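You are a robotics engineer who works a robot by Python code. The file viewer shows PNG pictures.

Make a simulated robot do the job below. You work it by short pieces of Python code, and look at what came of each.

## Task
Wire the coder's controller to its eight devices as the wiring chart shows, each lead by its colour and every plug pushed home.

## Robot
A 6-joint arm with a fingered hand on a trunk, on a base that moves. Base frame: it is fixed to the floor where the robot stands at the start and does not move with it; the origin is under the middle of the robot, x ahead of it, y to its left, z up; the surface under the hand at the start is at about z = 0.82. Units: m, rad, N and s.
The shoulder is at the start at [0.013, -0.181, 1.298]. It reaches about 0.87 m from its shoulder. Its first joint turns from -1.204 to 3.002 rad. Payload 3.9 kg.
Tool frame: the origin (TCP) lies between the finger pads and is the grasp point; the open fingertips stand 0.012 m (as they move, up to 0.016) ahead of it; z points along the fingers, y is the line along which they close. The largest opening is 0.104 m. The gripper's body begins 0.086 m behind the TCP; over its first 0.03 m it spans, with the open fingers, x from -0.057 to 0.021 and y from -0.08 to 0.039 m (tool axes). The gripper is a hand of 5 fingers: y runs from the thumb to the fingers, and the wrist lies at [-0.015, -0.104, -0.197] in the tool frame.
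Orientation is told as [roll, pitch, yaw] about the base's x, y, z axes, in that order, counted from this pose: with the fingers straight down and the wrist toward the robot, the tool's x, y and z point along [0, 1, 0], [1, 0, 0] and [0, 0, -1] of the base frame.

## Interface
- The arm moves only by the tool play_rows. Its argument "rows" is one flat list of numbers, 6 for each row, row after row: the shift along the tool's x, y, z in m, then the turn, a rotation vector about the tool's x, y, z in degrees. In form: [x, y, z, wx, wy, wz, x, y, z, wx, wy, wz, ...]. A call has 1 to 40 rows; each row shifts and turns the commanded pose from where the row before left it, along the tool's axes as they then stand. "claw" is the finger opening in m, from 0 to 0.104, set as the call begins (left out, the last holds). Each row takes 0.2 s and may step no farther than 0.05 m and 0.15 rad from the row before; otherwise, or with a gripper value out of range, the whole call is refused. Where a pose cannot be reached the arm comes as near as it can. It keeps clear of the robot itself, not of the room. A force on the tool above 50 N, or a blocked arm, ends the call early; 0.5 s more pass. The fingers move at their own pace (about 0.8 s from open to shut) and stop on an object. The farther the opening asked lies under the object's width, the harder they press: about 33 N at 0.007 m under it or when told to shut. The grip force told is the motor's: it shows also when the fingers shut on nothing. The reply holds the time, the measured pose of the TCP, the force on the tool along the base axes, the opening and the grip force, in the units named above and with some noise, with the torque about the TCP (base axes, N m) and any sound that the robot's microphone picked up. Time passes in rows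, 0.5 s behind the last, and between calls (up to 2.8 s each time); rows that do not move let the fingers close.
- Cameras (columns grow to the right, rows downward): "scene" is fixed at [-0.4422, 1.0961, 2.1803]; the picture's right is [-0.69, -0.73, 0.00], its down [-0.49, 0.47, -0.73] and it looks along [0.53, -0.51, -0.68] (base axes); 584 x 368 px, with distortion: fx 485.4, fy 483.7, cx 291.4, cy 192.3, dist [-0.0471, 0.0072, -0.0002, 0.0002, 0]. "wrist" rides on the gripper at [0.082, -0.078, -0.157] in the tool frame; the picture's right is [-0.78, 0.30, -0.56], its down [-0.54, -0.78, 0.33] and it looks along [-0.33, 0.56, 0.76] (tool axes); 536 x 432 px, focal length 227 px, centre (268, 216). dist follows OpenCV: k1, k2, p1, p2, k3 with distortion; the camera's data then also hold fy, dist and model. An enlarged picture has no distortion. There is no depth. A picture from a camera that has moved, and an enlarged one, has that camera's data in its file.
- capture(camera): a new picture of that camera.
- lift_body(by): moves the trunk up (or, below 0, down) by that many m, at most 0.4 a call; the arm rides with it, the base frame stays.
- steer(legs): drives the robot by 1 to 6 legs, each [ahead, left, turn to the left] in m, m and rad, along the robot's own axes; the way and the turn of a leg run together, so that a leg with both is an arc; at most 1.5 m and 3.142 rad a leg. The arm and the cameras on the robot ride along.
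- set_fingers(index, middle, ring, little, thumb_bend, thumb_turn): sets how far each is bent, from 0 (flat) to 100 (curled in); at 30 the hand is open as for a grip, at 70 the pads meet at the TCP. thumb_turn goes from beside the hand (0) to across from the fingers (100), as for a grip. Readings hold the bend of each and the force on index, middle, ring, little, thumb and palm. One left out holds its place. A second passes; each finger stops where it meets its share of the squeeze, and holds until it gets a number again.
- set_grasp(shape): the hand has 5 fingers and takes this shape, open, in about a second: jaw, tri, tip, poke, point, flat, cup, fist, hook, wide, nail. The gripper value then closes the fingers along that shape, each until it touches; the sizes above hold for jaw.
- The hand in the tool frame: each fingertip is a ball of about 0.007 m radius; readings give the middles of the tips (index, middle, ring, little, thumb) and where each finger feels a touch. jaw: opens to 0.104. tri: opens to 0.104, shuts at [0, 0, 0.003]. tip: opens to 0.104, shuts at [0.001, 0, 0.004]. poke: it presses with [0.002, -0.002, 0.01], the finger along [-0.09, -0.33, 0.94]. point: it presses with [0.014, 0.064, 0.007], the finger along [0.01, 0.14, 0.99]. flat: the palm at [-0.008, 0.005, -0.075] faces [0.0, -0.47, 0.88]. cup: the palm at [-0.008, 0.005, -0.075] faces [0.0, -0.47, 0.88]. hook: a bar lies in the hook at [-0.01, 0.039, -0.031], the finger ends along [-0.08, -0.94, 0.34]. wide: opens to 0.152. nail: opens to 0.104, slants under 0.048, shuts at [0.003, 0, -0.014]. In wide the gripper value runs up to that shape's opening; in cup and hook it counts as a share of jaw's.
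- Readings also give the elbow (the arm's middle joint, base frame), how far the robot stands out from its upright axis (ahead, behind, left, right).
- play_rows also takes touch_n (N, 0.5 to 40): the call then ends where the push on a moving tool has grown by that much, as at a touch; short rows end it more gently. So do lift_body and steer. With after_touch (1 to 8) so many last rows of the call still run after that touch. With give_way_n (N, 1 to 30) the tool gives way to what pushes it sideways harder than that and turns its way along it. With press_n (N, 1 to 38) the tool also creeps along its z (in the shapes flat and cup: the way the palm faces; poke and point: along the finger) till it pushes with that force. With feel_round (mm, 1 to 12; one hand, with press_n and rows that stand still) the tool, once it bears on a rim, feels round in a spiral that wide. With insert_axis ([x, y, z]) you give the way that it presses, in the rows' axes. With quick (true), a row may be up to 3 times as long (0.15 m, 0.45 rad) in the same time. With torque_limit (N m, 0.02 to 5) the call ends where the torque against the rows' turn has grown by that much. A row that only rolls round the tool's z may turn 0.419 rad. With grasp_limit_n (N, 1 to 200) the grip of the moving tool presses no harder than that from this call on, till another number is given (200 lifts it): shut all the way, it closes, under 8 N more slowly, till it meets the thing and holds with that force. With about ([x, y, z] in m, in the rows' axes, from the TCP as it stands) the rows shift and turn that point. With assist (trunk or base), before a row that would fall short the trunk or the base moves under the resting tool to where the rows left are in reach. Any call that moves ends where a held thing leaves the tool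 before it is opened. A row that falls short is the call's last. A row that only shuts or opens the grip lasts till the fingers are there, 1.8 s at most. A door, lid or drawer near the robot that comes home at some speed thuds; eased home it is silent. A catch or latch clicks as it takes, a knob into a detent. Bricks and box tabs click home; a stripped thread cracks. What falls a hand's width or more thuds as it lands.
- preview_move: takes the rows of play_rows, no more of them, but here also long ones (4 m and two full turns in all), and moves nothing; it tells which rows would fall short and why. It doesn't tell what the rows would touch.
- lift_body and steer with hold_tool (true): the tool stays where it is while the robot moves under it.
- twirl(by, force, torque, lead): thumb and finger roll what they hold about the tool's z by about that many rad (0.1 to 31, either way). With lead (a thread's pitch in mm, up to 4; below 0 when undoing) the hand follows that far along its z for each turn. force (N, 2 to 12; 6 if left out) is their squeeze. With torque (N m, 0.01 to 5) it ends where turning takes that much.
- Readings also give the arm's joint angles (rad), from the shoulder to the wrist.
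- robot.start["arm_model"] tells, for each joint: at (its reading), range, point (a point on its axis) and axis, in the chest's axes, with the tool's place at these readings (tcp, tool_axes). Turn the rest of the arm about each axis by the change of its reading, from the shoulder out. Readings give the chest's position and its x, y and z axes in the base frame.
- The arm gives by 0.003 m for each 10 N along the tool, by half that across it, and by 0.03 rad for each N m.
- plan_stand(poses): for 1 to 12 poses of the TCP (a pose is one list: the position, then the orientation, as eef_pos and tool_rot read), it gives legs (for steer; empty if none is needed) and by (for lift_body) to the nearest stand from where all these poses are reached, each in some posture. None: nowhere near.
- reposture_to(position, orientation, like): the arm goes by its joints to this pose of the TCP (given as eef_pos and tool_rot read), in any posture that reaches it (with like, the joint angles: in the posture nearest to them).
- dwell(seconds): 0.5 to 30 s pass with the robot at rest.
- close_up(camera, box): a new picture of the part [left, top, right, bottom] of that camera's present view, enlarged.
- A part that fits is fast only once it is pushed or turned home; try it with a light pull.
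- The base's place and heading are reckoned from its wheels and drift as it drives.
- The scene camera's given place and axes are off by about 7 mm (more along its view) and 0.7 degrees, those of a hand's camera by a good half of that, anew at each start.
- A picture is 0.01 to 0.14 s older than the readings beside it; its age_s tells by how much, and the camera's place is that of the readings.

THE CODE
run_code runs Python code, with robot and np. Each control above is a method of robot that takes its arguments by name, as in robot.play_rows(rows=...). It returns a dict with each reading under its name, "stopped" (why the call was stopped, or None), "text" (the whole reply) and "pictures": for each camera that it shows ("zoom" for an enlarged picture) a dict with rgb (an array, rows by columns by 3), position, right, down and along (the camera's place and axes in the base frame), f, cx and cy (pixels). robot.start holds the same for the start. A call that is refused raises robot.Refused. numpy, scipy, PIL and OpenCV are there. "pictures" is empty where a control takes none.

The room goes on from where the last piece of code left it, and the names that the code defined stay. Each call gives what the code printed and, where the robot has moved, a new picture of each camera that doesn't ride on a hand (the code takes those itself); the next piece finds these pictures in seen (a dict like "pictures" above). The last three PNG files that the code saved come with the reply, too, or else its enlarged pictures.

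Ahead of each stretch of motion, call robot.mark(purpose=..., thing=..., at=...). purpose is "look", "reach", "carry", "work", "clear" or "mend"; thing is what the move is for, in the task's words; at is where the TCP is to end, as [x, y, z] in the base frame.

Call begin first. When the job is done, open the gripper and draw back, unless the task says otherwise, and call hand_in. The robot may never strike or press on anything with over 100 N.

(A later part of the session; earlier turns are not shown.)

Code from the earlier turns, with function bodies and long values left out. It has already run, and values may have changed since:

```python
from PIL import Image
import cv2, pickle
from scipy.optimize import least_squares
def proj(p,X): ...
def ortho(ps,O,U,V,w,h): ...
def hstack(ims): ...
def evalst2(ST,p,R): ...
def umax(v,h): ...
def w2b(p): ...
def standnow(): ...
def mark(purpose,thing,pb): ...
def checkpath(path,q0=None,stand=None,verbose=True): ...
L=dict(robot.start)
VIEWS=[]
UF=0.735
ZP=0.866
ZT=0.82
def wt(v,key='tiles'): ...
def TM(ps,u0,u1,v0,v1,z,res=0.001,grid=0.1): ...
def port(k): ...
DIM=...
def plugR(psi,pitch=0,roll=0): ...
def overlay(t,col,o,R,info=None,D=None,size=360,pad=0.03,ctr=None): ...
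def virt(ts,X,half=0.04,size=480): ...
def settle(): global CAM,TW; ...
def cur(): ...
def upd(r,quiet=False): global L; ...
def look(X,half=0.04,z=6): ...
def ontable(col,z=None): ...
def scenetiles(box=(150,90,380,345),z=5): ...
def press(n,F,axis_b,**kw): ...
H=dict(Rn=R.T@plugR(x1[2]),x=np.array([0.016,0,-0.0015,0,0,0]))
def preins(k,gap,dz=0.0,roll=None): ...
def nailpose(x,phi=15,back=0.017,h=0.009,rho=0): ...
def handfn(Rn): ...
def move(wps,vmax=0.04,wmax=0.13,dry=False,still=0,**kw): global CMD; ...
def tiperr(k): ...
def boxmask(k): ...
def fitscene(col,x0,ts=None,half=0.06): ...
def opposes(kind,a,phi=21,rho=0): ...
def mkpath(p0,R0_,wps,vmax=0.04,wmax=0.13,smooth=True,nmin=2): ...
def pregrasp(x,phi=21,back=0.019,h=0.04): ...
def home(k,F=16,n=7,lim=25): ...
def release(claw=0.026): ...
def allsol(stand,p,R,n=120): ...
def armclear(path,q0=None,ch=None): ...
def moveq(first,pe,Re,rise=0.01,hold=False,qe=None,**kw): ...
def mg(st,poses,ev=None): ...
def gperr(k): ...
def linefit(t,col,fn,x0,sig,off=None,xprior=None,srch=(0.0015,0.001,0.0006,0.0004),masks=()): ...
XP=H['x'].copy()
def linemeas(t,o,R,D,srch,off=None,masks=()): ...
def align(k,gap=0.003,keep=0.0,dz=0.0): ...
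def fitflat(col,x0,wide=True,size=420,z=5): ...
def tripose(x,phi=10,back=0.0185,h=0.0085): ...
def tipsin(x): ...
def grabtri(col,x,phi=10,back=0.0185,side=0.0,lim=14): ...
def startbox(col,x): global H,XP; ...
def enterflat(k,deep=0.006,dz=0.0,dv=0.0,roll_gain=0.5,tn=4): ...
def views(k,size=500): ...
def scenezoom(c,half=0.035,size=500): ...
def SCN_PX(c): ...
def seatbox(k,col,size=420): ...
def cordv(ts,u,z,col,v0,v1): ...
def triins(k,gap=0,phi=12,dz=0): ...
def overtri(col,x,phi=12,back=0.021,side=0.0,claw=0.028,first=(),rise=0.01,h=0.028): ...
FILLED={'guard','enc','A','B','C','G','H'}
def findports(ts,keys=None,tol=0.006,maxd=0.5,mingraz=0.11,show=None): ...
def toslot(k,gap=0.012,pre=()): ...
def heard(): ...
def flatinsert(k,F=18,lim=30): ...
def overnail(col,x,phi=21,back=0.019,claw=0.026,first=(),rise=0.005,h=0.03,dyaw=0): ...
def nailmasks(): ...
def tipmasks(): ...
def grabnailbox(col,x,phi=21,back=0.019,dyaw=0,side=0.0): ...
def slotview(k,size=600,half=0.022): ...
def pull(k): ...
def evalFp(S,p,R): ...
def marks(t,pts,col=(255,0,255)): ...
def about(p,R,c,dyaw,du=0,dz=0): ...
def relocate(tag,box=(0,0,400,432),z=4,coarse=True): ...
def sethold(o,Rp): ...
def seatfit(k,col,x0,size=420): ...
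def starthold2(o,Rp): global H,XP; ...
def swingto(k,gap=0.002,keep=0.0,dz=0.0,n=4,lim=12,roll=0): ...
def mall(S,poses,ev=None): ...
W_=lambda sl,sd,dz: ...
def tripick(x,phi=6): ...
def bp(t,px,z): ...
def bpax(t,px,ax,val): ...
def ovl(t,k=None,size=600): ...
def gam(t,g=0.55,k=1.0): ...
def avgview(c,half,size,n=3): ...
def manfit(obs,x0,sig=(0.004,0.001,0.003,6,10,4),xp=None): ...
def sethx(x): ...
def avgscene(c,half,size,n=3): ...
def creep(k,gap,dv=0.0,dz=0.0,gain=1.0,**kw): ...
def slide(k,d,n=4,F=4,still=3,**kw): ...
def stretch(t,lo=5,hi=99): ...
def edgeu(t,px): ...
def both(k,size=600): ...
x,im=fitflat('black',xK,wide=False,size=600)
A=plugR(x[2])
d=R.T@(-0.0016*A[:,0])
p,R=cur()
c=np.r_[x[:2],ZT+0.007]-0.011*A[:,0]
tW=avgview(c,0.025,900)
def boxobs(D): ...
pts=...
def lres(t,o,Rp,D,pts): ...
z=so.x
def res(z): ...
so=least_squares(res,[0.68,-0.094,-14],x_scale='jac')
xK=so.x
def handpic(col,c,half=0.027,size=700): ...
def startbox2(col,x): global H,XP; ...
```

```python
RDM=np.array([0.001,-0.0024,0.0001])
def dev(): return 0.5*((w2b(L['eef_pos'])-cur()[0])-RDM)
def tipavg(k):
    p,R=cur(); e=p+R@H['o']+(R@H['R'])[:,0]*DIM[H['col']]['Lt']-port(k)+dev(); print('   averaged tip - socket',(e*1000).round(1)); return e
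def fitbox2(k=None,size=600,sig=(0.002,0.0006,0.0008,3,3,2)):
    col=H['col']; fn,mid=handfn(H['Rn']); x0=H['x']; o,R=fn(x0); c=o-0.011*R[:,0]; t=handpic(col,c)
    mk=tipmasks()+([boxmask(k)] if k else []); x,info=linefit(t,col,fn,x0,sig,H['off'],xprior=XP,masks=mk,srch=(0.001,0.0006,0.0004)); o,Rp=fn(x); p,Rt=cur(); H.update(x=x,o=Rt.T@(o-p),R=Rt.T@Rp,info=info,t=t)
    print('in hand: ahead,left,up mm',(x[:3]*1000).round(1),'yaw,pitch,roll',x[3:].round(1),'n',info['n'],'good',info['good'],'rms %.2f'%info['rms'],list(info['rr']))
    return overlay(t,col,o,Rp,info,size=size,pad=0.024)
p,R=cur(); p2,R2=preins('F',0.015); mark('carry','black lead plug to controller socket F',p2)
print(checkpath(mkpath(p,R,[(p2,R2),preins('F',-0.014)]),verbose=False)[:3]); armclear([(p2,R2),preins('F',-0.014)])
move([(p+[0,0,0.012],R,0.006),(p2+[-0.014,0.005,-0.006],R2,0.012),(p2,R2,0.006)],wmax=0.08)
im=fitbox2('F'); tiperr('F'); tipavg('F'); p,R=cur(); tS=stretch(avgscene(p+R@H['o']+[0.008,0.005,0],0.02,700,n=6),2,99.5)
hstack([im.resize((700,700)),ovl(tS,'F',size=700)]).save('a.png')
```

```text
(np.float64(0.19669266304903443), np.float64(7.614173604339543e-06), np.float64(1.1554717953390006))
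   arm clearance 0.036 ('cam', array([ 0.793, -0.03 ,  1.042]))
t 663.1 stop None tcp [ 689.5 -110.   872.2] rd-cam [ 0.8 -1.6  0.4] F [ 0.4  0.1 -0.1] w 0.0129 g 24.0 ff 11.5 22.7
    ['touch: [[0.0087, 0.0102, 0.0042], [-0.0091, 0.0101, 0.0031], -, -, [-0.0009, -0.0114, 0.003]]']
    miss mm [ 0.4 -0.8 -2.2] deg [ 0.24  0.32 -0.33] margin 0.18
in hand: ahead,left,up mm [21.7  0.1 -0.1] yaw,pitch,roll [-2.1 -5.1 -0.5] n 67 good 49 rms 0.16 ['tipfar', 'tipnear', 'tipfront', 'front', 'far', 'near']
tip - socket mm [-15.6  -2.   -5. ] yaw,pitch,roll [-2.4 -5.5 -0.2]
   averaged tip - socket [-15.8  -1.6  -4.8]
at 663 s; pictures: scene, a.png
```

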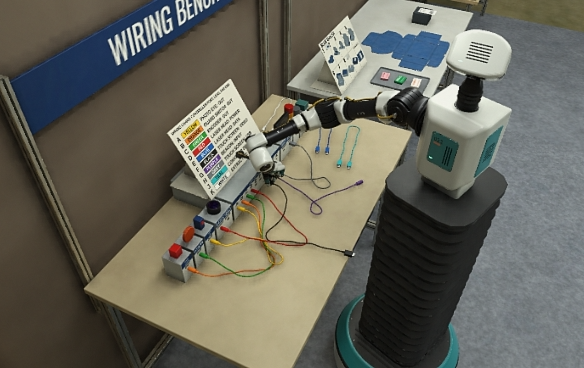

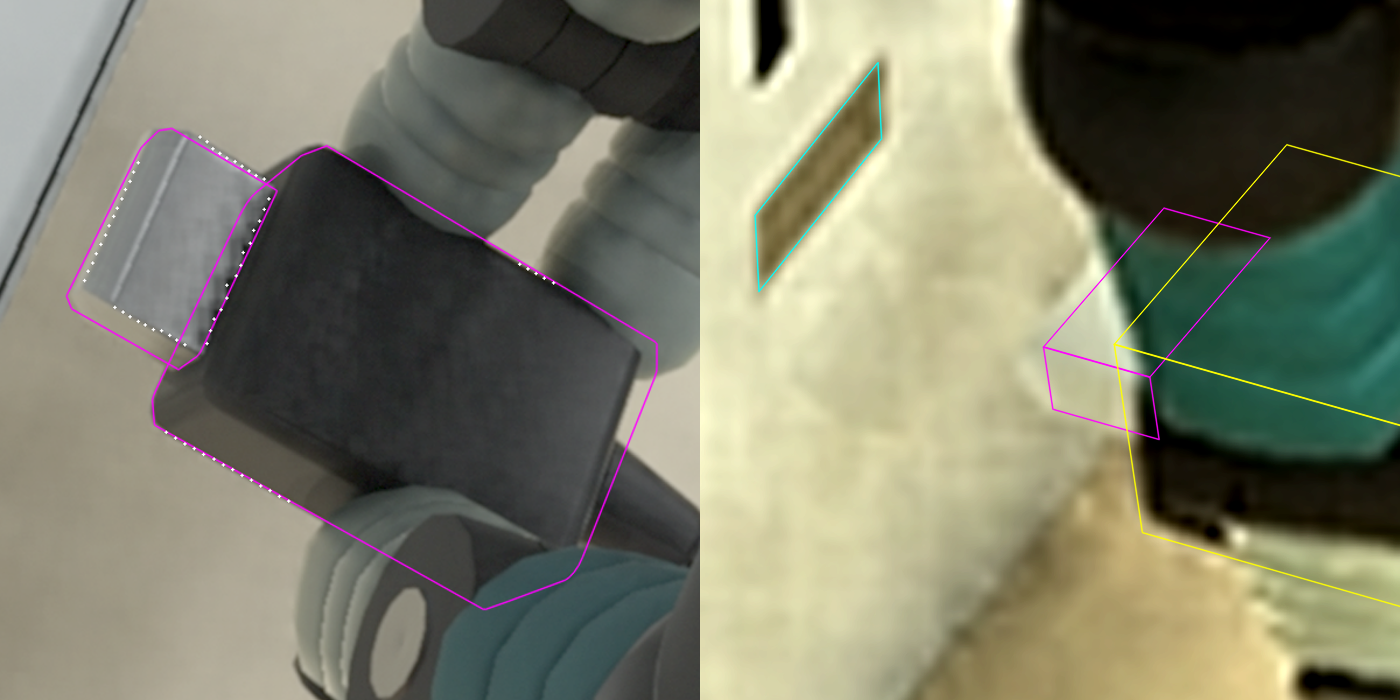

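```python
def samecam():
    pr,Rr=H['refpose']; p,R=cur(); t=H['ref']; T=lambda v_:R@(Rr.T@v_); o=p+T(t['position']-pr); c=o+T(t['along'])*0.19
    tt=dict(t,position=o,right=T(t['right']),down=T(t['down']),along=T(t['along'])); n=t['rgb'].shape[0]; d=0.19/t['f']
    ims=[ortho([look(c,z=6)],c-tt['right']*d*t['cx']-tt['down']*d*t['cy'],tt['right']*d,tt['down']*d,n,n) for _ in range(3)]
    tt['rgb']=np.mean(ims,0).astype(np.uint8); return gam(tt,0.55) if H['col']=='black' else tt
tN=samecam()
def edgeov(a,b):
    e=cv2.Canny(cv2.GaussianBlur(a,(0,0),1.5),12,30)>0; im=b.copy(); im[e]=(255,0,255); return im
hstack([Image.fromarray(H['ref']['rgb']).resize((900,900)),Image.fromarray(edgeov(cv2.resize(H['ref']['rgb'],(900,900)),cv2.resize(tN['rgb'],(900,900))))]).save('a.png')
Image.fromarray(tN['rgb']).resize((900,900)).save('b.png')
```

```text
at 663 s; pictures: a.png, b.png
```

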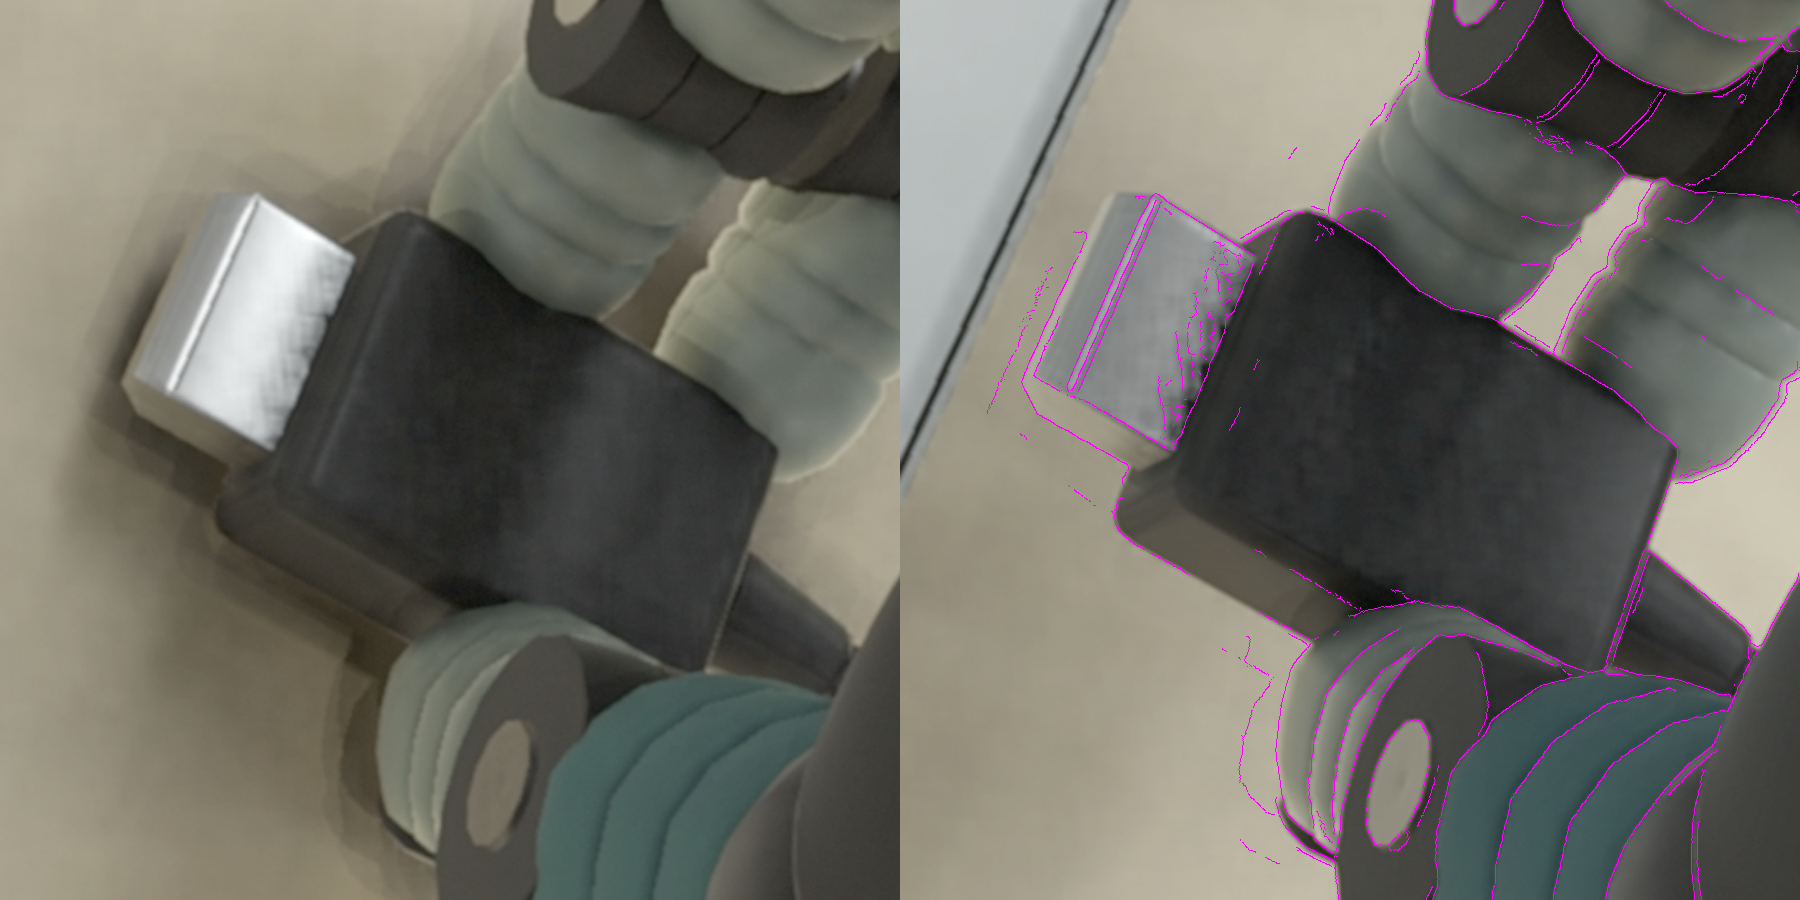

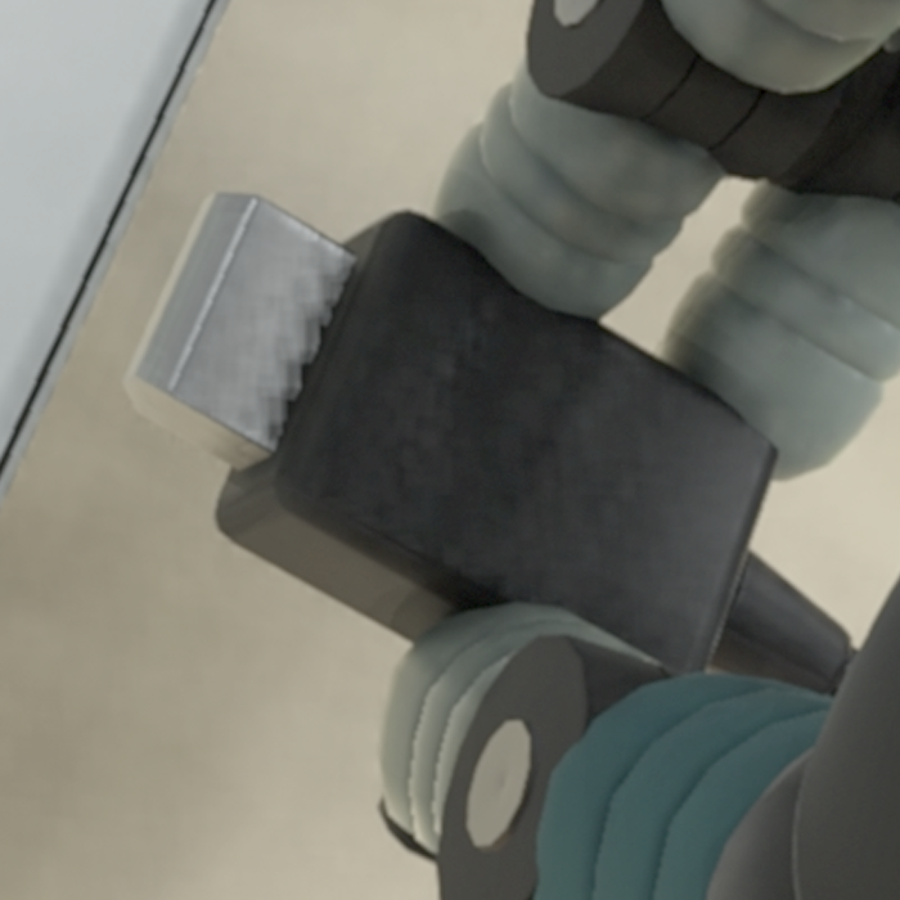

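```python
sethx(XP); tiperr('F'); tipavg('F'); print(dev()*1000)
hstack([Image.fromarray(tS['rgb']),ovl(tS,'F',size=700)]).save('a.png')
```

```text
tip - socket mm [-14.6  -1.   -2.4] yaw,pitch,roll [-0.3 -0.3  0.2]
   averaged tip - socket [-14.8  -0.6  -2.3]
[-0.122  0.413  0.144]
at 663 s; pictures: a.png
```

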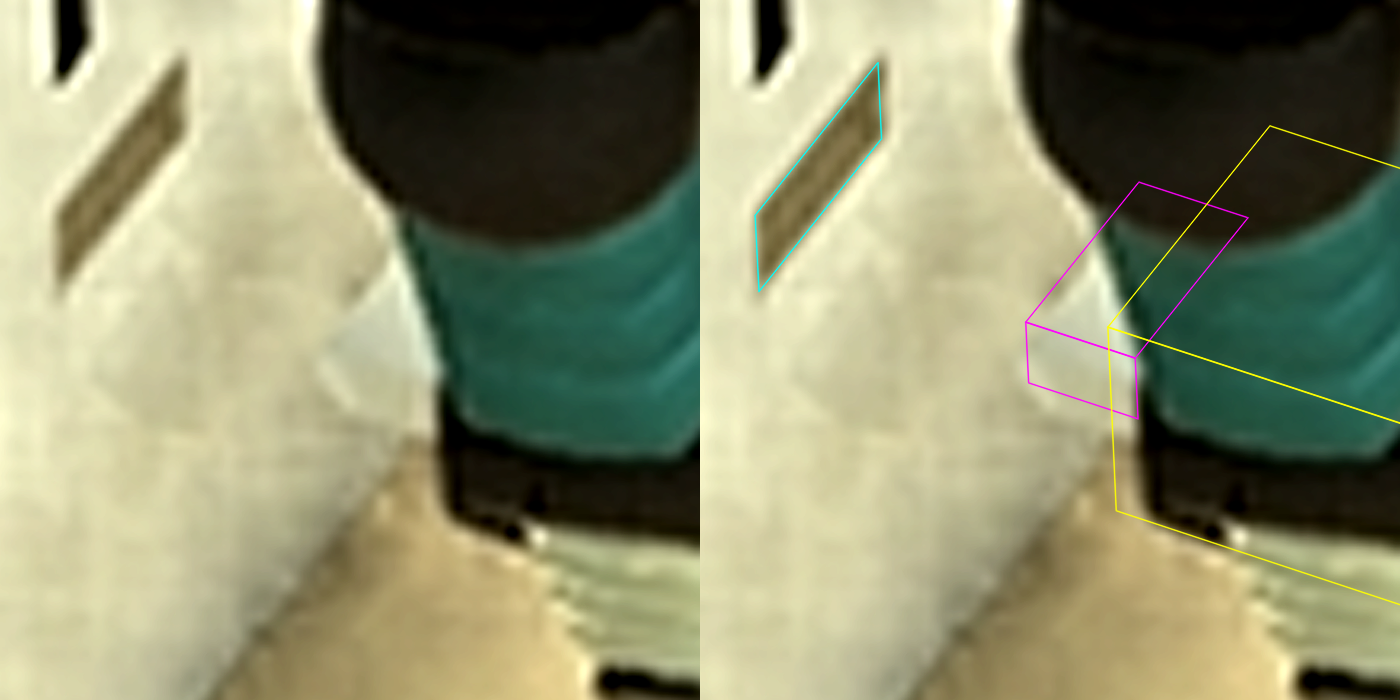

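```python
def edgefit(t,z=0.92):
    """back-projected u of the dark line and of the silhouette along the device's top front edge"""
    p,R=cur(); v0=p[1]; vs=np.linspace(v0-0.03,v0+0.06,60); us=np.arange(UF-0.004,UF+0.006,0.0001); img=t['rgb'].astype(np.float32); prof=[]
    for v_ in vs:
        P=proj(t,np.c_[us,np.full(len(us),v_),np.full(len(us),z)])
        if P.min()<2 or P.max()>img.shape[0]-3: continue
        prof.append(cv2.remap(img,P[None,:,0].astype(np.float32),P[None,:,1].astype(np.float32),cv2.INTER_LINEAR)[0])
    pr=np.mean(prof,0); lum=pr.mean(1); yb=pr[:,0]-pr[:,2]; g=np.abs(np.gradient(cv2.GaussianBlur(yb[None],(0,0),1.5)[0]))
    return us[lum.argmin()]*1000,us[g.argmax()]*1000,len(prof)
print(edgefit(tN))
# the same edge seen from the localising picture, where the sockets fix the pose
v=[q for q in VIEWS if q['tag']=='k1b'][-1]; ts=wt(v); print(ts[0]['position'])
im=ortho(ts,[UF,-0.06,0.935],[0,-0.0001,0],[0,0,-0.0001],800,750); im=np.ascontiguousarray(im).astype(np.uint8)
for zz in (0.92,ZP): cv2.line(im,(0,int((0.935-zz)/0.0001)),(60,int((0.935-zz)/0.0001)),(255,0,255),1)
Image.fromarray(im).save('a.png'); print(port('F'),port('E'))
```

```text
(np.float64(737.3999999999993), np.float64(736.7999999999994), 8)
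[ 0.638 -0.035  1.068]
[ 0.735 -0.108  0.871] [ 0.735 -0.071  0.871]
at 663 s; pictures: a.png
```

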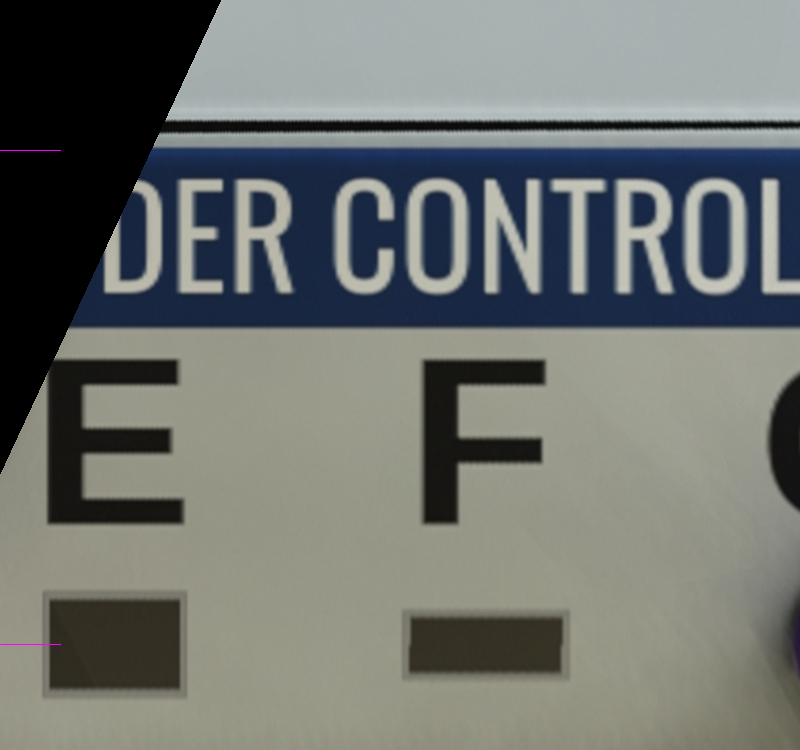

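```python
def edgeerr():
    p,R=cur(); c=np.array([UF,p[1]+0.012,0.92]); t=virt([look(c,z=6)],c,0.02,600); d,s,n=edgefit(t); o=t['position']; return (d-736.4)/1000,(o[0]-UF)/(o[2]-0.92)
def scenepatch(c,n=4): return avgscene(c,0.03,600,n=n)
def trackref(k,X0):
    """X0: true tip - socket now"""
    p,R=cur(); c=p+R@np.array([0,-0.018,-0.006]); TR.update(k=k,X0=np.array(X0),p0=p,c0=c,t0=scenepatch(c),e0=edgeerr()[0])
def track():
    p,R=cur(); d=p-TR['p0']; t=scenepatch(TR['c0']+d); a=TR['t0']['rgb'].astype(np.float32); b=t['rgb'].astype(np.float32)
    m=(a.mean(2)<75).astype(np.uint8); m=cv2.dilate(m,np.ones((9,9),np.uint8)); m[:130]=0; m[470:]=0; m[:,:130]=0; m[:,470:]=0
    fa=np.minimum(a,110); fb=np.minimum(b,110)
    sc=cv2.matchTemplate(fb,fa[100:500,100:500],cv2.TM_SQDIFF,mask=np.dstack([m[100:500,100:500]]*3).astype(np.float32)); j=np.unravel_index(sc.argmin(),sc.shape); sh=(np.array(j[::-1])-100)*0.0001
    e,sl=edgeerr(); M=np.array([t['right'],t['down'],[-1,0,sl]]); D=np.linalg.solve(M,np.r_[sh,e-TR['e0']]); X=TR['X0']+d+D
    print('   scene shift',(sh*1000).round(1),'edge',round(e*1000,1),'=> true tip - socket mm',(X*1000).round(1)); return X
TR={}; trackref('F',[-0.01585,-0.00025,-0.00305]); print(TR['e0'])
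p,R=cur(); mark('work','black lead plug into controller socket F',p+[0.025,0,0.003])
move([(p+[0.005,0.0002,0.0032],R),(p+[0.0125,0.0002,0.0032],R)],vmax=0.004); X=track(); tipavg('F')
tS=stretch(avgscene(port('F')+[-0.006,0.003,0],0.02,700,n=6),2,99.5); hstack([Image.fromarray(tS['rgb']),ovl(tS,'F',size=700)]).save('a.png')
```

```text
0.0009999999999993178
t 664.4 stop None tcp [ 702.1 -110.2  877. ] rd-cam [ 1.7 -1.8 -1.9] F [0.4 0.2 0. ] w 0.0129 g 24.0 ff 12.2 23.2
    ['touch: [[0.0081, 0.009, 0.0036], [-0.0088, 0.0098, 0.0037], -, -, [-0.0009, -0.0113, 0.003]]']
    miss mm [ 0.1 -0.4  1.6] deg [-0.1   0.1   0.09] margin 0.25
   scene shift [0.2 0.3] edge -3.8 => true tip - socket mm [-0.4 -5.7 -4. ]
   averaged tip - socket [-1.6 -0.8  1.3]
at 664 s; pictures: scene, a.png
```

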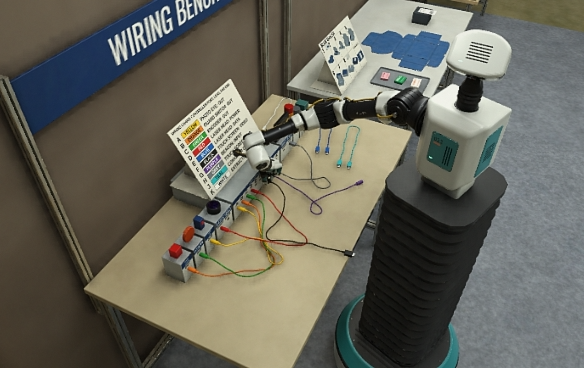

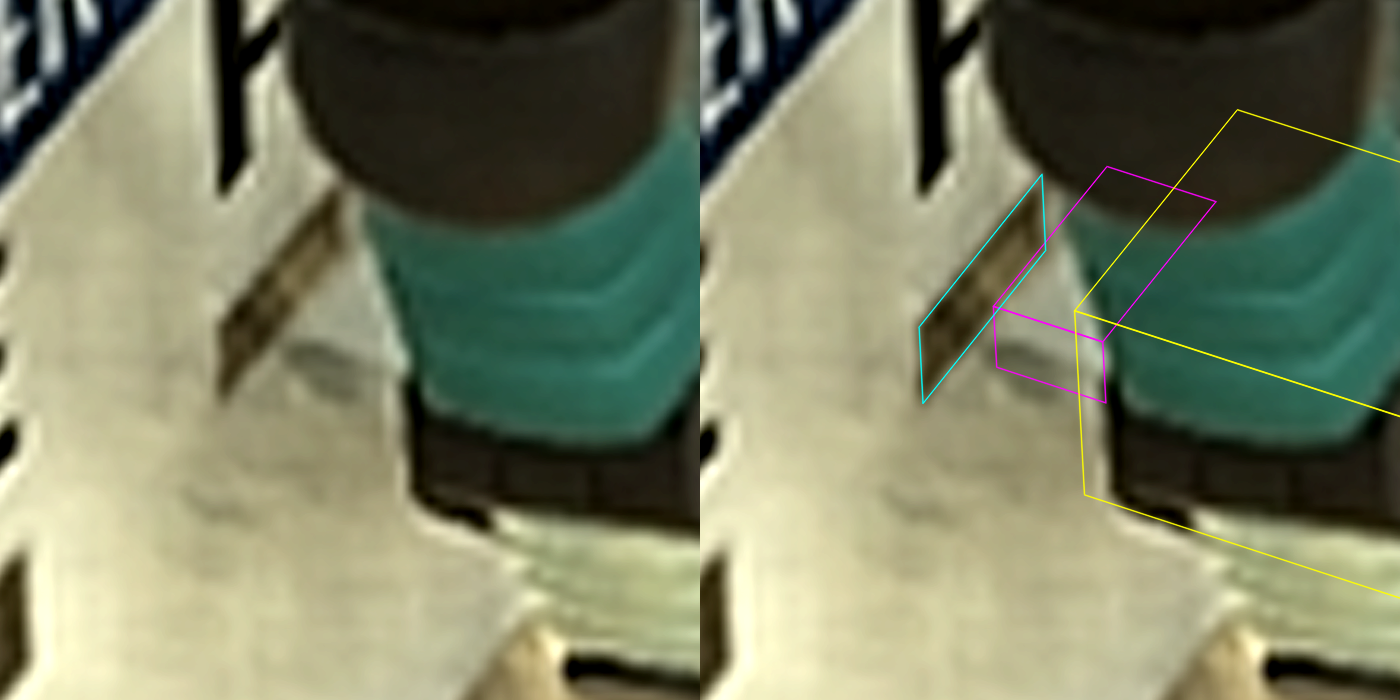

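```python
def edgefit(t,z=0.92):
    p,R=cur(); v0=p[1]; vs=np.linspace(v0-0.03,v0+0.07,100); us=np.arange(UF-0.004,UF+0.007,0.00005); img=t['rgb'].astype(np.float32).mean(2); out=[]
    for v_ in vs:
        P=proj(t,np.c_[us,np.full(len(us),v_),np.full(len(us),z)])
        if P.min()<2 or P.max()>img.shape[0]-3: continue
        l=cv2.remap(img,P[None,:,0].astype(np.float32),P[None,:,1].astype(np.float32),cv2.INTER_LINEAR)[0]; l=cv2.GaussianBlur(l[None],(0,0),2)[0]
        r=np.minimum(l[:-28],l[28:])-l[14:-14]
        if r.max()>15: out.append(us[14+r.argmax()])
    return np.median(out)*1000,np.std(out)*1000,len(out)
def edgeerr():
    p,R=cur(); c=np.array([UF,p[1]+0.02,0.92]); t=virt([look(c,z=6)],c,0.02,600); d,s,n=edgefit(t); o=t['position']; return (d-736.4)/1000,(o[0]-UF)/(o[2]-0.92)
X=track()
```

```text
scene shift [0.2 0.3] edge 1.3 => true tip - socket mm [-3.6 -0.2  1.6]
at 664 s; pictures: 3043_zoom.png, 3044_zoom.png, 3045_zoom.png
```

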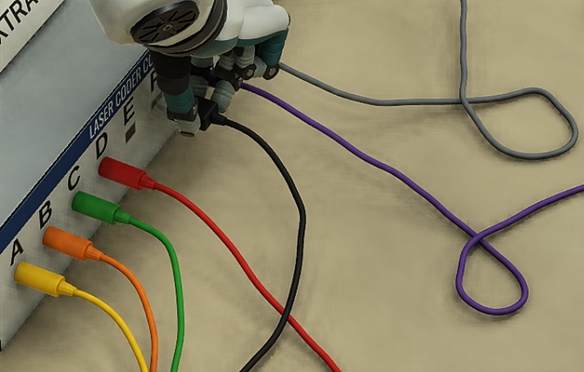

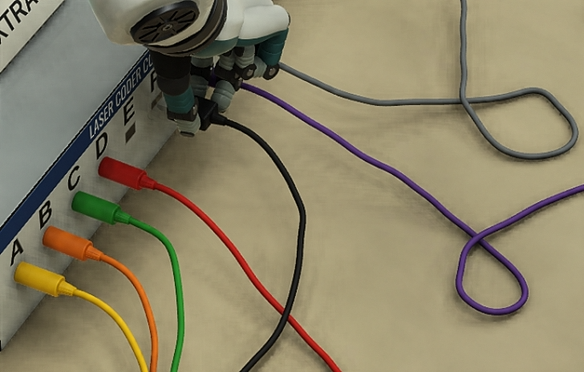

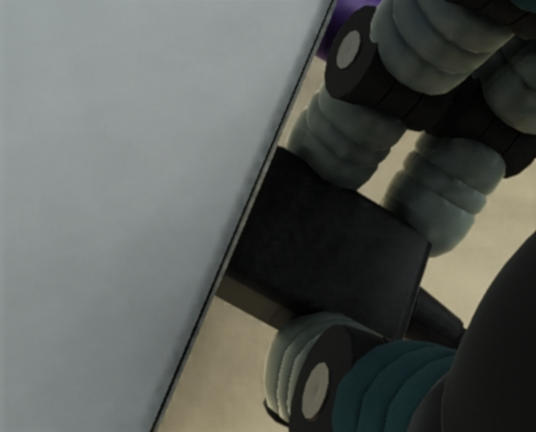

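```python
p,R=cur(); move([(p+[0.003,0.0001,-0.001],R),(p+[0.0095,0.0001,-0.001],R)],vmax=0.002,touch_n=4); X=track(); tipavg('F')
tS=stretch(avgscene(port('F')+[-0.006,0.003,0],0.02,700,n=6),2,99.5); tN=samecam()
hstack([Image.fromarray(tS['rgb']),Image.fromarray(edgeov(H['ref']['rgb'],tN['rgb']))]).save('a.png')
```

```text
t 666.3 stop stopped in row 7: the force on the tool changed by as much as was asked; the commanded pose now lies on the row's line, as far along as the tool got tcp [ 708.6 -109.8  877.7] rd-cam [ 1.  -1.2 -1. ] F [-2.5 -0.2 -0.6] w 0.0128 g 23.8 ff 12.3 23.4
    ['touch: [[0.009, 0.0098, 0.0042], [-0.0091, 0.0098, 0.0045], -, -, [-0.0006, -0.0108, 0.0031]]', "stopped in row 7: the force on the tool changed by as much as was asked; the commanded pose now lies on the row's line, as far along as the tool got"]
    miss mm [-3.   0.3  1.7] deg [ 0.08 -0.03 -0.03] margin 0.25
   scene shift [0.7 1.6] edge 0.6 => true tip - socket mm [ 2.8 -0.5  0.2]
   averaged tip - socket [ 4.5 -0.2  2.5]
at 666 s; pictures: scene, a.png
```

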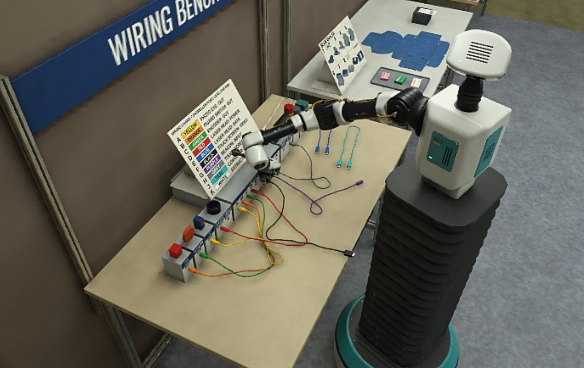

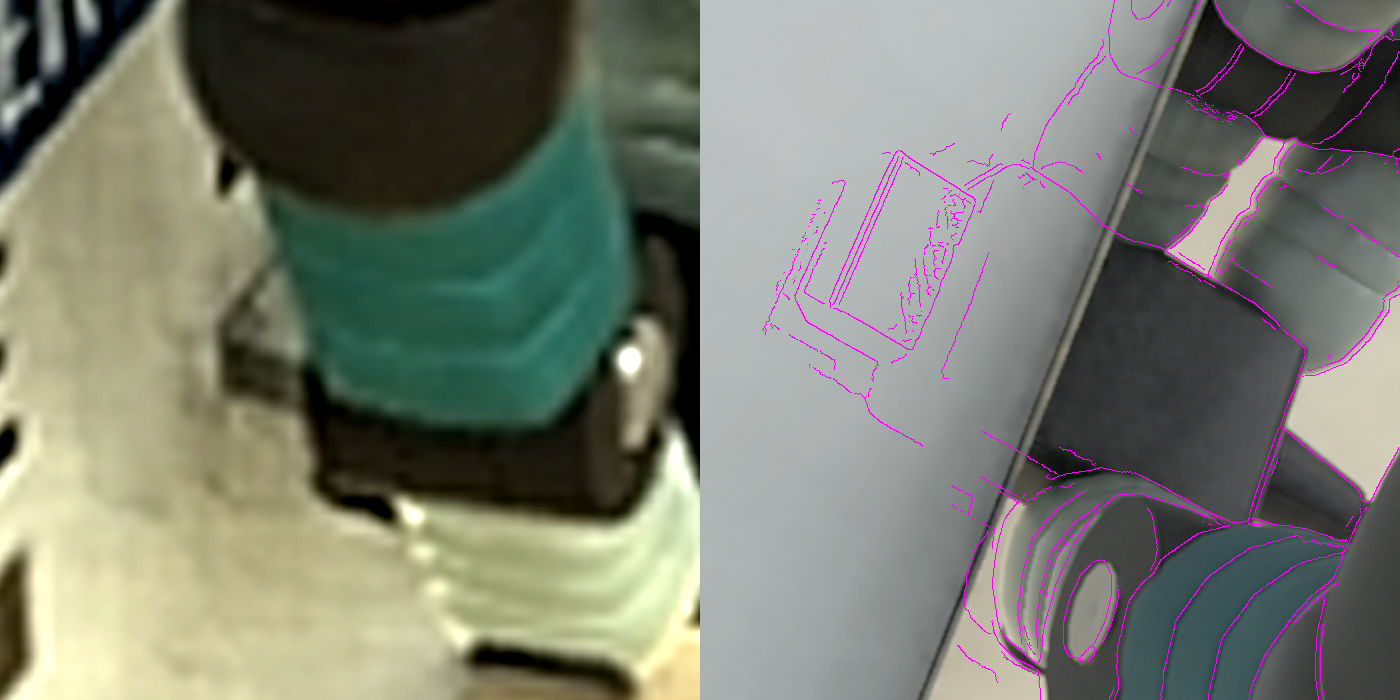

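```python
ok,e=home('F',17,6,lim=27); print(ok); X=track()
tS=stretch(avgscene(port('F')+[-0.006,0.003,0],0.02,700,n=4),2,99.5); tN=samecam()
hstack([Image.fromarray(tS['rgb']),Image.fromarray(edgeov(H['ref']['rgb'],tN['rgb']))]).save('a.png')
```

```text
t 667.9 stop None tcp [ 716.9 -109.3  876.4] rd-cam [ 0.9 -1.3  0.1] F [-9.9 -0.8  0.8] w 0.0128 g 27.1 ff 14.7 27.0
    ['mean force: [-7.8, -3.72, 0.93]', 'touch: [[0.0085, 0.0104, 0.0042], [-0.0096, 0.0103, 0.0038], -, -, [-0.0028, -0.0112, 0.0028]]', 'heard: snap']
tip - socket mm [12.8 -0.3  1.6] yaw,pitch,roll [-0.3 -0.7  0.1]
True
   scene shift [2.1 0.5] edge 1.6 => true tip - socket mm [10.2 -1.3 -0.4]
at 668 s; pictures: scene, a.png
```

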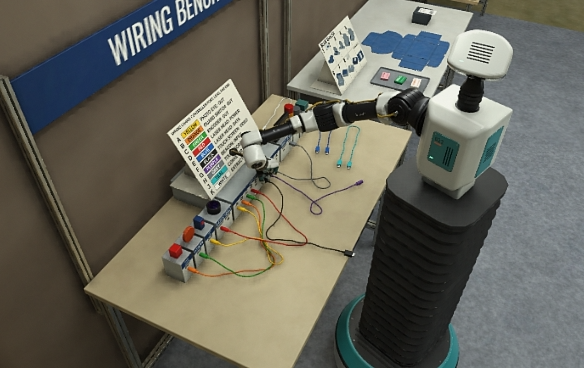

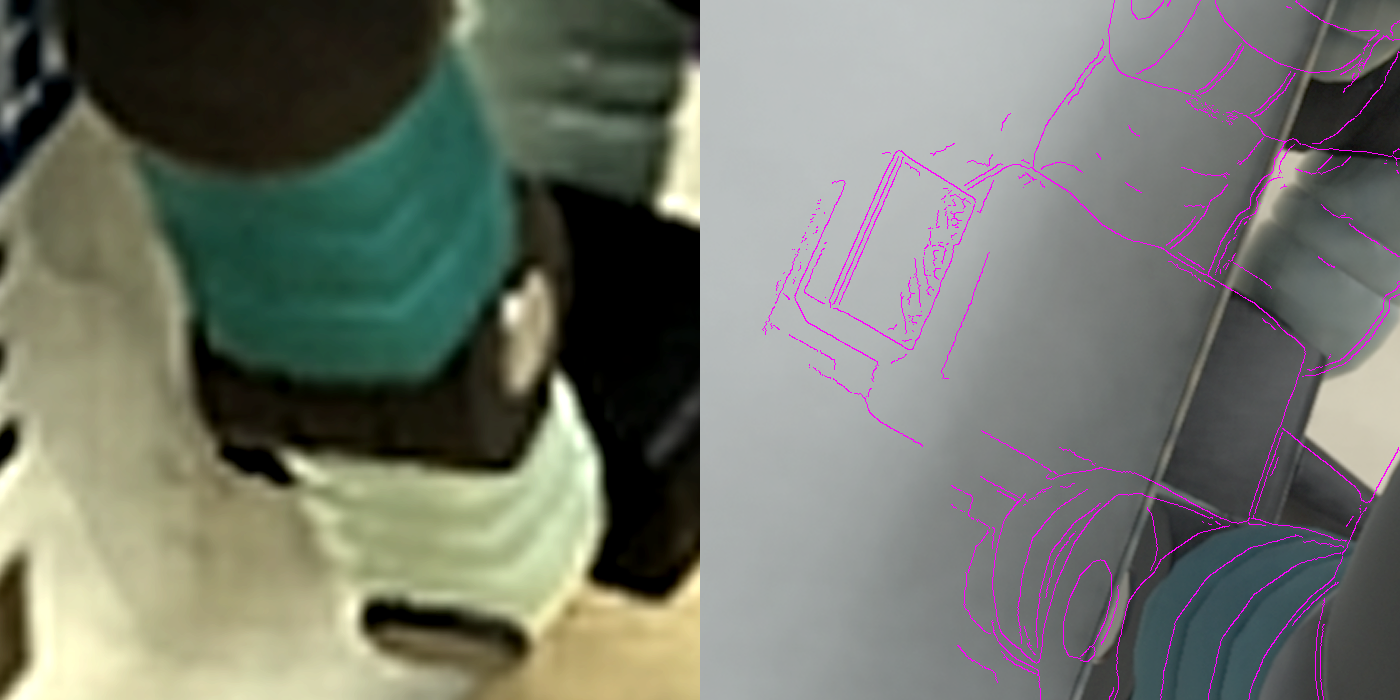

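```python
print(pull('F')); FILLED.add('F')
ts=scenetiles(box=(150,90,400,345)); SN=ts
t=scenezoom(np.array([0.28,0.065,0.825]),0.04,600)
hstack([Image.fromarray(np.array(TM(ts,0.22,0.80,-0.45,0.35,0.825,res=0.0008))),Image.fromarray(t['rgb'])]).save('a.png')
```

```text
t 669.1 stop None tcp [ 713.5 -108.6  876.2] rd-cam [ 1.3 -1.9 -0.4] F [ 5.3  2.1 -0.9] w 0.0127 g 27.1 ff 14.5 27.3
    ['mean force: [0.96, 1.21, 0.22]', 'touch: [[0.0073, 0.0103, 0.004], [-0.0098, 0.0095, 0.0034], -, -, [0.0004, -0.0109, 0.003]]']
tip - socket mm [9.4 0.6 1.7] yaw,pitch,roll [-0.1 -0.1  0.3]
(np.float64(5.33524614734916), array([0.009, 0.001, 0.002]))
at 669 s; pictures: scene, a.png
```

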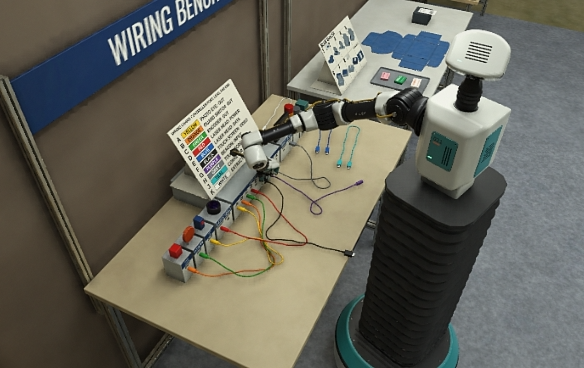

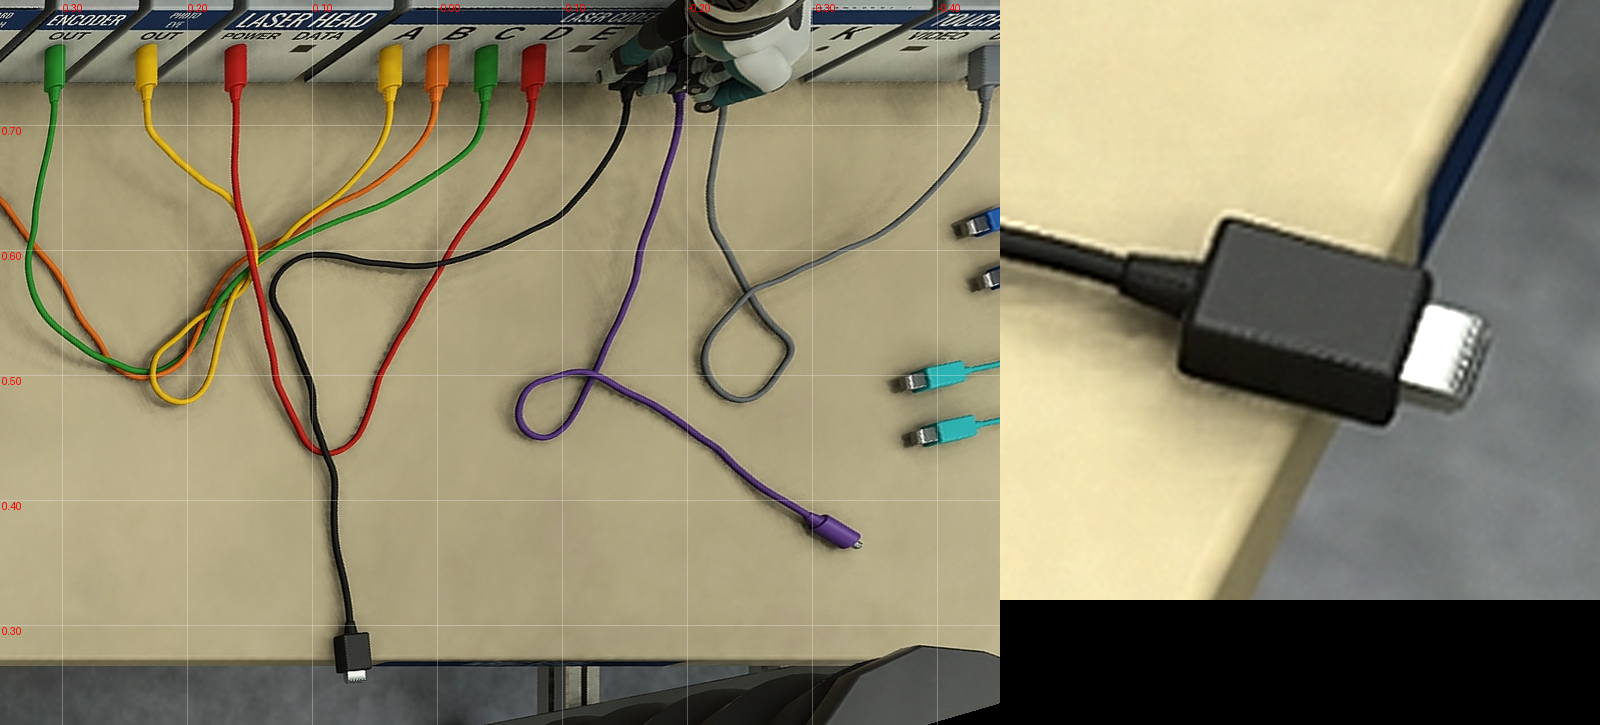

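```python
xK2,i2=fitscene('black',np.array([0.267,0.071,-174]),ts); i2.save('a.png')
S4=np.array([(umax(v,h)-du,v,h,l) for h in range(-20,111,10) for v in np.arange(-0.4,0.8,0.04) for du in (0,0.05,0.1,0.15,0.2,0.3) for l in (0.05,)])
s=standnow()
for nm,ev in (('F',evalFp),('N',evalst2)):
  for ph in (21,10):
    m=mall(S4,opposes('pick',xK2,phi=ph),ev); cost=np.hypot(S4[:,0]-s[0],S4[:,1]-s[1])+0.004*np.abs(S4[:,2]-s[2])+3*np.maximum(0,0.27-m)
    print(nm,ph,(m>0.2).sum(),[(S4[j].round(2).tolist(),round(m[j],2)) for j in np.argsort(cost)[:4]])
```

```text
black [263.   68.8] -174.0 61 0.31
F 21 369 [([0.05, -0.08, 70.0, 0.05], np.float64(0.33)), ([0.0, -0.08, 70.0, 0.05], np.float64(0.45)), ([0.05, -0.12, 70.0, 0.05], np.float64(0.3)), ([0.0, -0.12, 70.0, 0.05], np.float64(0.39))]
F 10 386 [([0.05, -0.08, 60.0, 0.05], np.float64(0.38)), ([-0.0, -0.08, 60.0, 0.05], np.float64(0.44)), ([-0.05, -0.08, 70.0, 0.05], np.float64(0.36)), ([0.05, -0.04, 60.0, 0.05], np.float64(0.39))]
N 21 313 [([0.0, -0.08, 70.0, 0.05], np.float64(0.29)), ([0.0, -0.12, 70.0, 0.05], np.float64(0.35)), ([0.02, -0.12, 80.0, 0.05], np.float64(0.29)), ([-0.05, -0.08, 70.0, 0.05], np.float64(0.38))]
N 10 319 [([-0.05, -0.08, 70.0, 0.05], np.float64(0.31)), ([-0.05, -0.12, 70.0, 0.05], np.float64(0.36)), ([-0.05, -0.04, 70.0, 0.05], np.float64(0.28)), ([-0.05, -0.16, 70.0, 0.05], np.float64(0.3))]
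at 669 s; pictures: a.png
```

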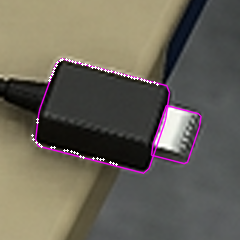

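```python
xK2=np.array([0.265,0.0695,-174]); pp,Rp_=pregrasp(xK2,21,0.021,h=0.05); print(pp,mg(standnow(),[(pp,Rp_),nailpose(xK2,21,0.021)],evalFp))
for s_ in allsol(standnow(),pp,Rp_): print(round(s_[0],2),s_[1].round(2))
p,R=cur(); moveq([(p+[-0.006,0,0.026],R,0.012)],pp,Rp_,rise=0.03,dry=True)
```

```text
[0.295 0.072 0.859] 0.36583874153232543
0.37 [-0.56  0.74  0.    1.87 -1.83  0.75  2.64]
0.27 [-0.59  0.49  0.    2.24  0.86 -1.   -0.17]
jplan qe [-0.55  0.71  1.88 -1.87  0.78  2.66] min sv 0.051 flips 0 elbow 1.12 col 0.23 max tilt 21
[[0.708, -0.109, 0.902], [0.64, -0.079, 0.908], [0.569, -0.049, 0.916], [0.501, -0.02, 0.909], [0.433, 0.015, 0.9], [0.362, 0.041, 0.885], [0.296, 0.072, 0.859]]
path n 28 margin 0.14 err 0.0000 elbow z 1.116 maxdq 0.20 qend [-0.55  0.71  1.88 -1.87  0.78  2.66]
every row is in reach
at 669 s; pictures: scene
```

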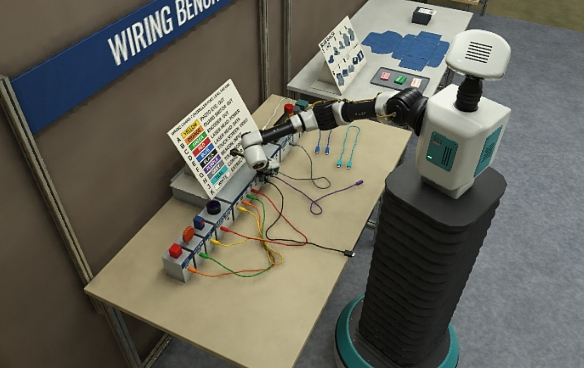

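```python
mark('clear','black lead plug in controller socket F',cur()[0]+[-0.006,0,0.026])
release(0.0225); p,R=cur(); print(L['fingertips'])
mark('reach','black lead second plug',nailpose(xK2,21,0.021)[0])
moveq([(p+[-0.006,0,0.026],R,0.012)],pp,Rp_,rise=0.03)
upd(robot.set_grasp(shape='nail'))
t=scenezoom(port('F')+[-0.015,-0.02,0],0.05,600)
x,im=fitflat('black',xK2,wide=True,size=600)
hstack([Image.fromarray(t['rgb']),im]).save('a.png')
```

```text
t 670.5 stop None tcp [ 712.1 -109.7  878.2] rd-cam [ 1.9 -0.3 -2.4] F [0.4 0.8 0.1] w 0.0226 g 0.2 ff 0.1 0.0
    ['mean force: [1.31, 0.87, -0.06]', 'touch: [-, [-0.0092, 0.0355, 0.0009], -, -, -]']
[[0.0081, 0.0179, 0.0044], [-0.0108, 0.0171, 0.0035], [-0.0253, -0.0049, -0.0651], [-0.0372, -0.0059, -0.0711], [-0.0004, -0.0202, 0.0025]]
jplan qe [-0.54  0.71  1.87 -1.87  0.78  2.65] min sv 0.051 flips 0 elbow 1.12 col 0.22 max tilt 21
[[0.706, -0.11, 0.904], [0.638, -0.08, 0.909], [0.568, -0.05, 0.918], [0.501, -0.02, 0.909], [0.433, 0.015, 0.901], [0.362, 0.041, 0.885], [0.296, 0.072, 0.859]]
t 677.1 stop None tcp [295.8  70.9 858.5] rd-cam [-0.9 -1.7 -0.7] F [-0.   0.2 -0.8] w 0.0227 g 0.0 ff 0.1 0.0
    miss mm [ 0.3 -1.2 -0.9] deg [ 0.04  0.2  -0.06] margin 0.14
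t 678.0 stop None tcp [296.1  70.9 858.5] rd-cam [-0.8 -1.7 -0.6] F [ 0.2 -0.1  0.5] w 0.091 g 0.0 ff 0.0 0.1
flat fit [ 264.4   66.8 -174.6] n 105 good 74 rms 0.18 7
at 678 s; pictures: scene, a.png
```

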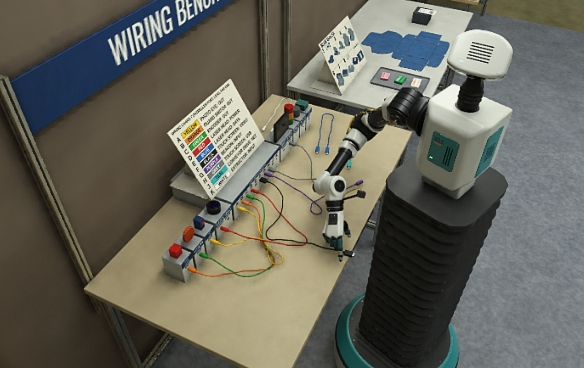

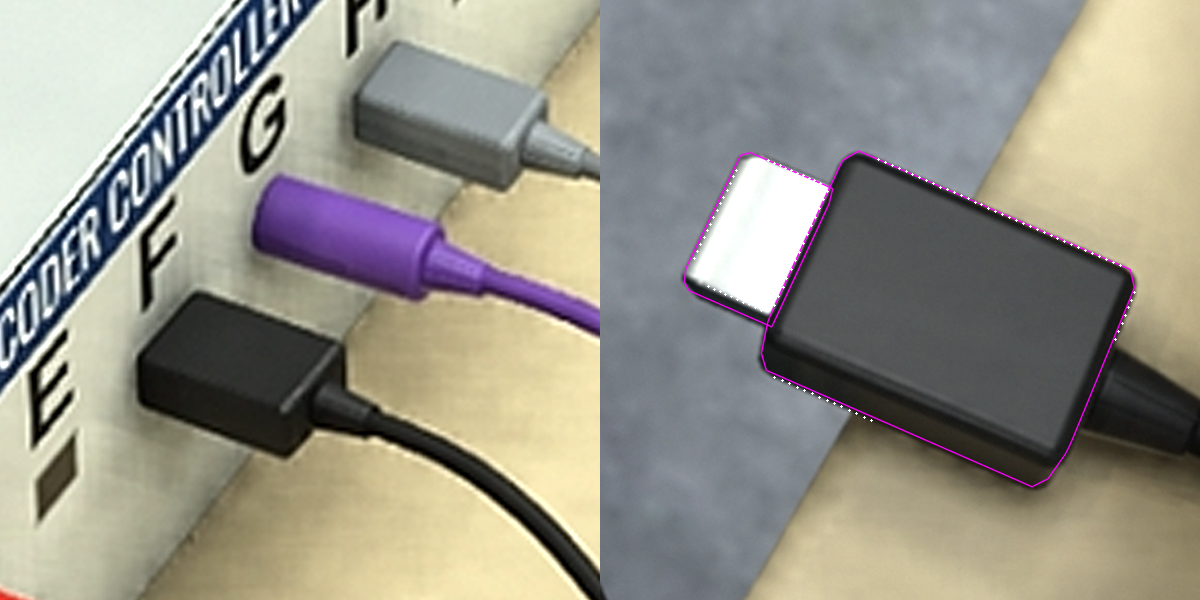

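```python
xK2=x.copy(); pg,Rg=nailpose(xK2,21,0.020,0.0075); mark('reach','black lead second plug',pg)
move([(pg+[0,0,0.02],Rg,0.005)],claw=0.031,still=1); settle(); print(L['bend'])
x,im=fitflat('black',xK2,wide=False,size=600); tipsin(x); im.save('a.png')
```

```text
t 680.9 stop None tcp [282.   67.2 830.6] rd-cam [-0.6 -1.5  1.2] F [ 0.7  0.3 -1.1] w 0.0306 g 0.2 ff 0.0 0.1
    miss mm [ 0.  -0.6 -2.3] deg [-0.22  0.02  0.22] margin 0.37
[70.0, 93.0, 95.0, 96.0, 50.0, 100.0]
flat fit [ 264.1   66.7 -174.6] n 105 good 95 rms 0.11 7
   tips [array([-20.6, -21.3,  23.3]), array([-21.5,  24.1,  24.4])] [0.0, 0.0, 0.0, 0.0, 0.1, 0.0]
at 681 s; pictures: scene, a.png
```

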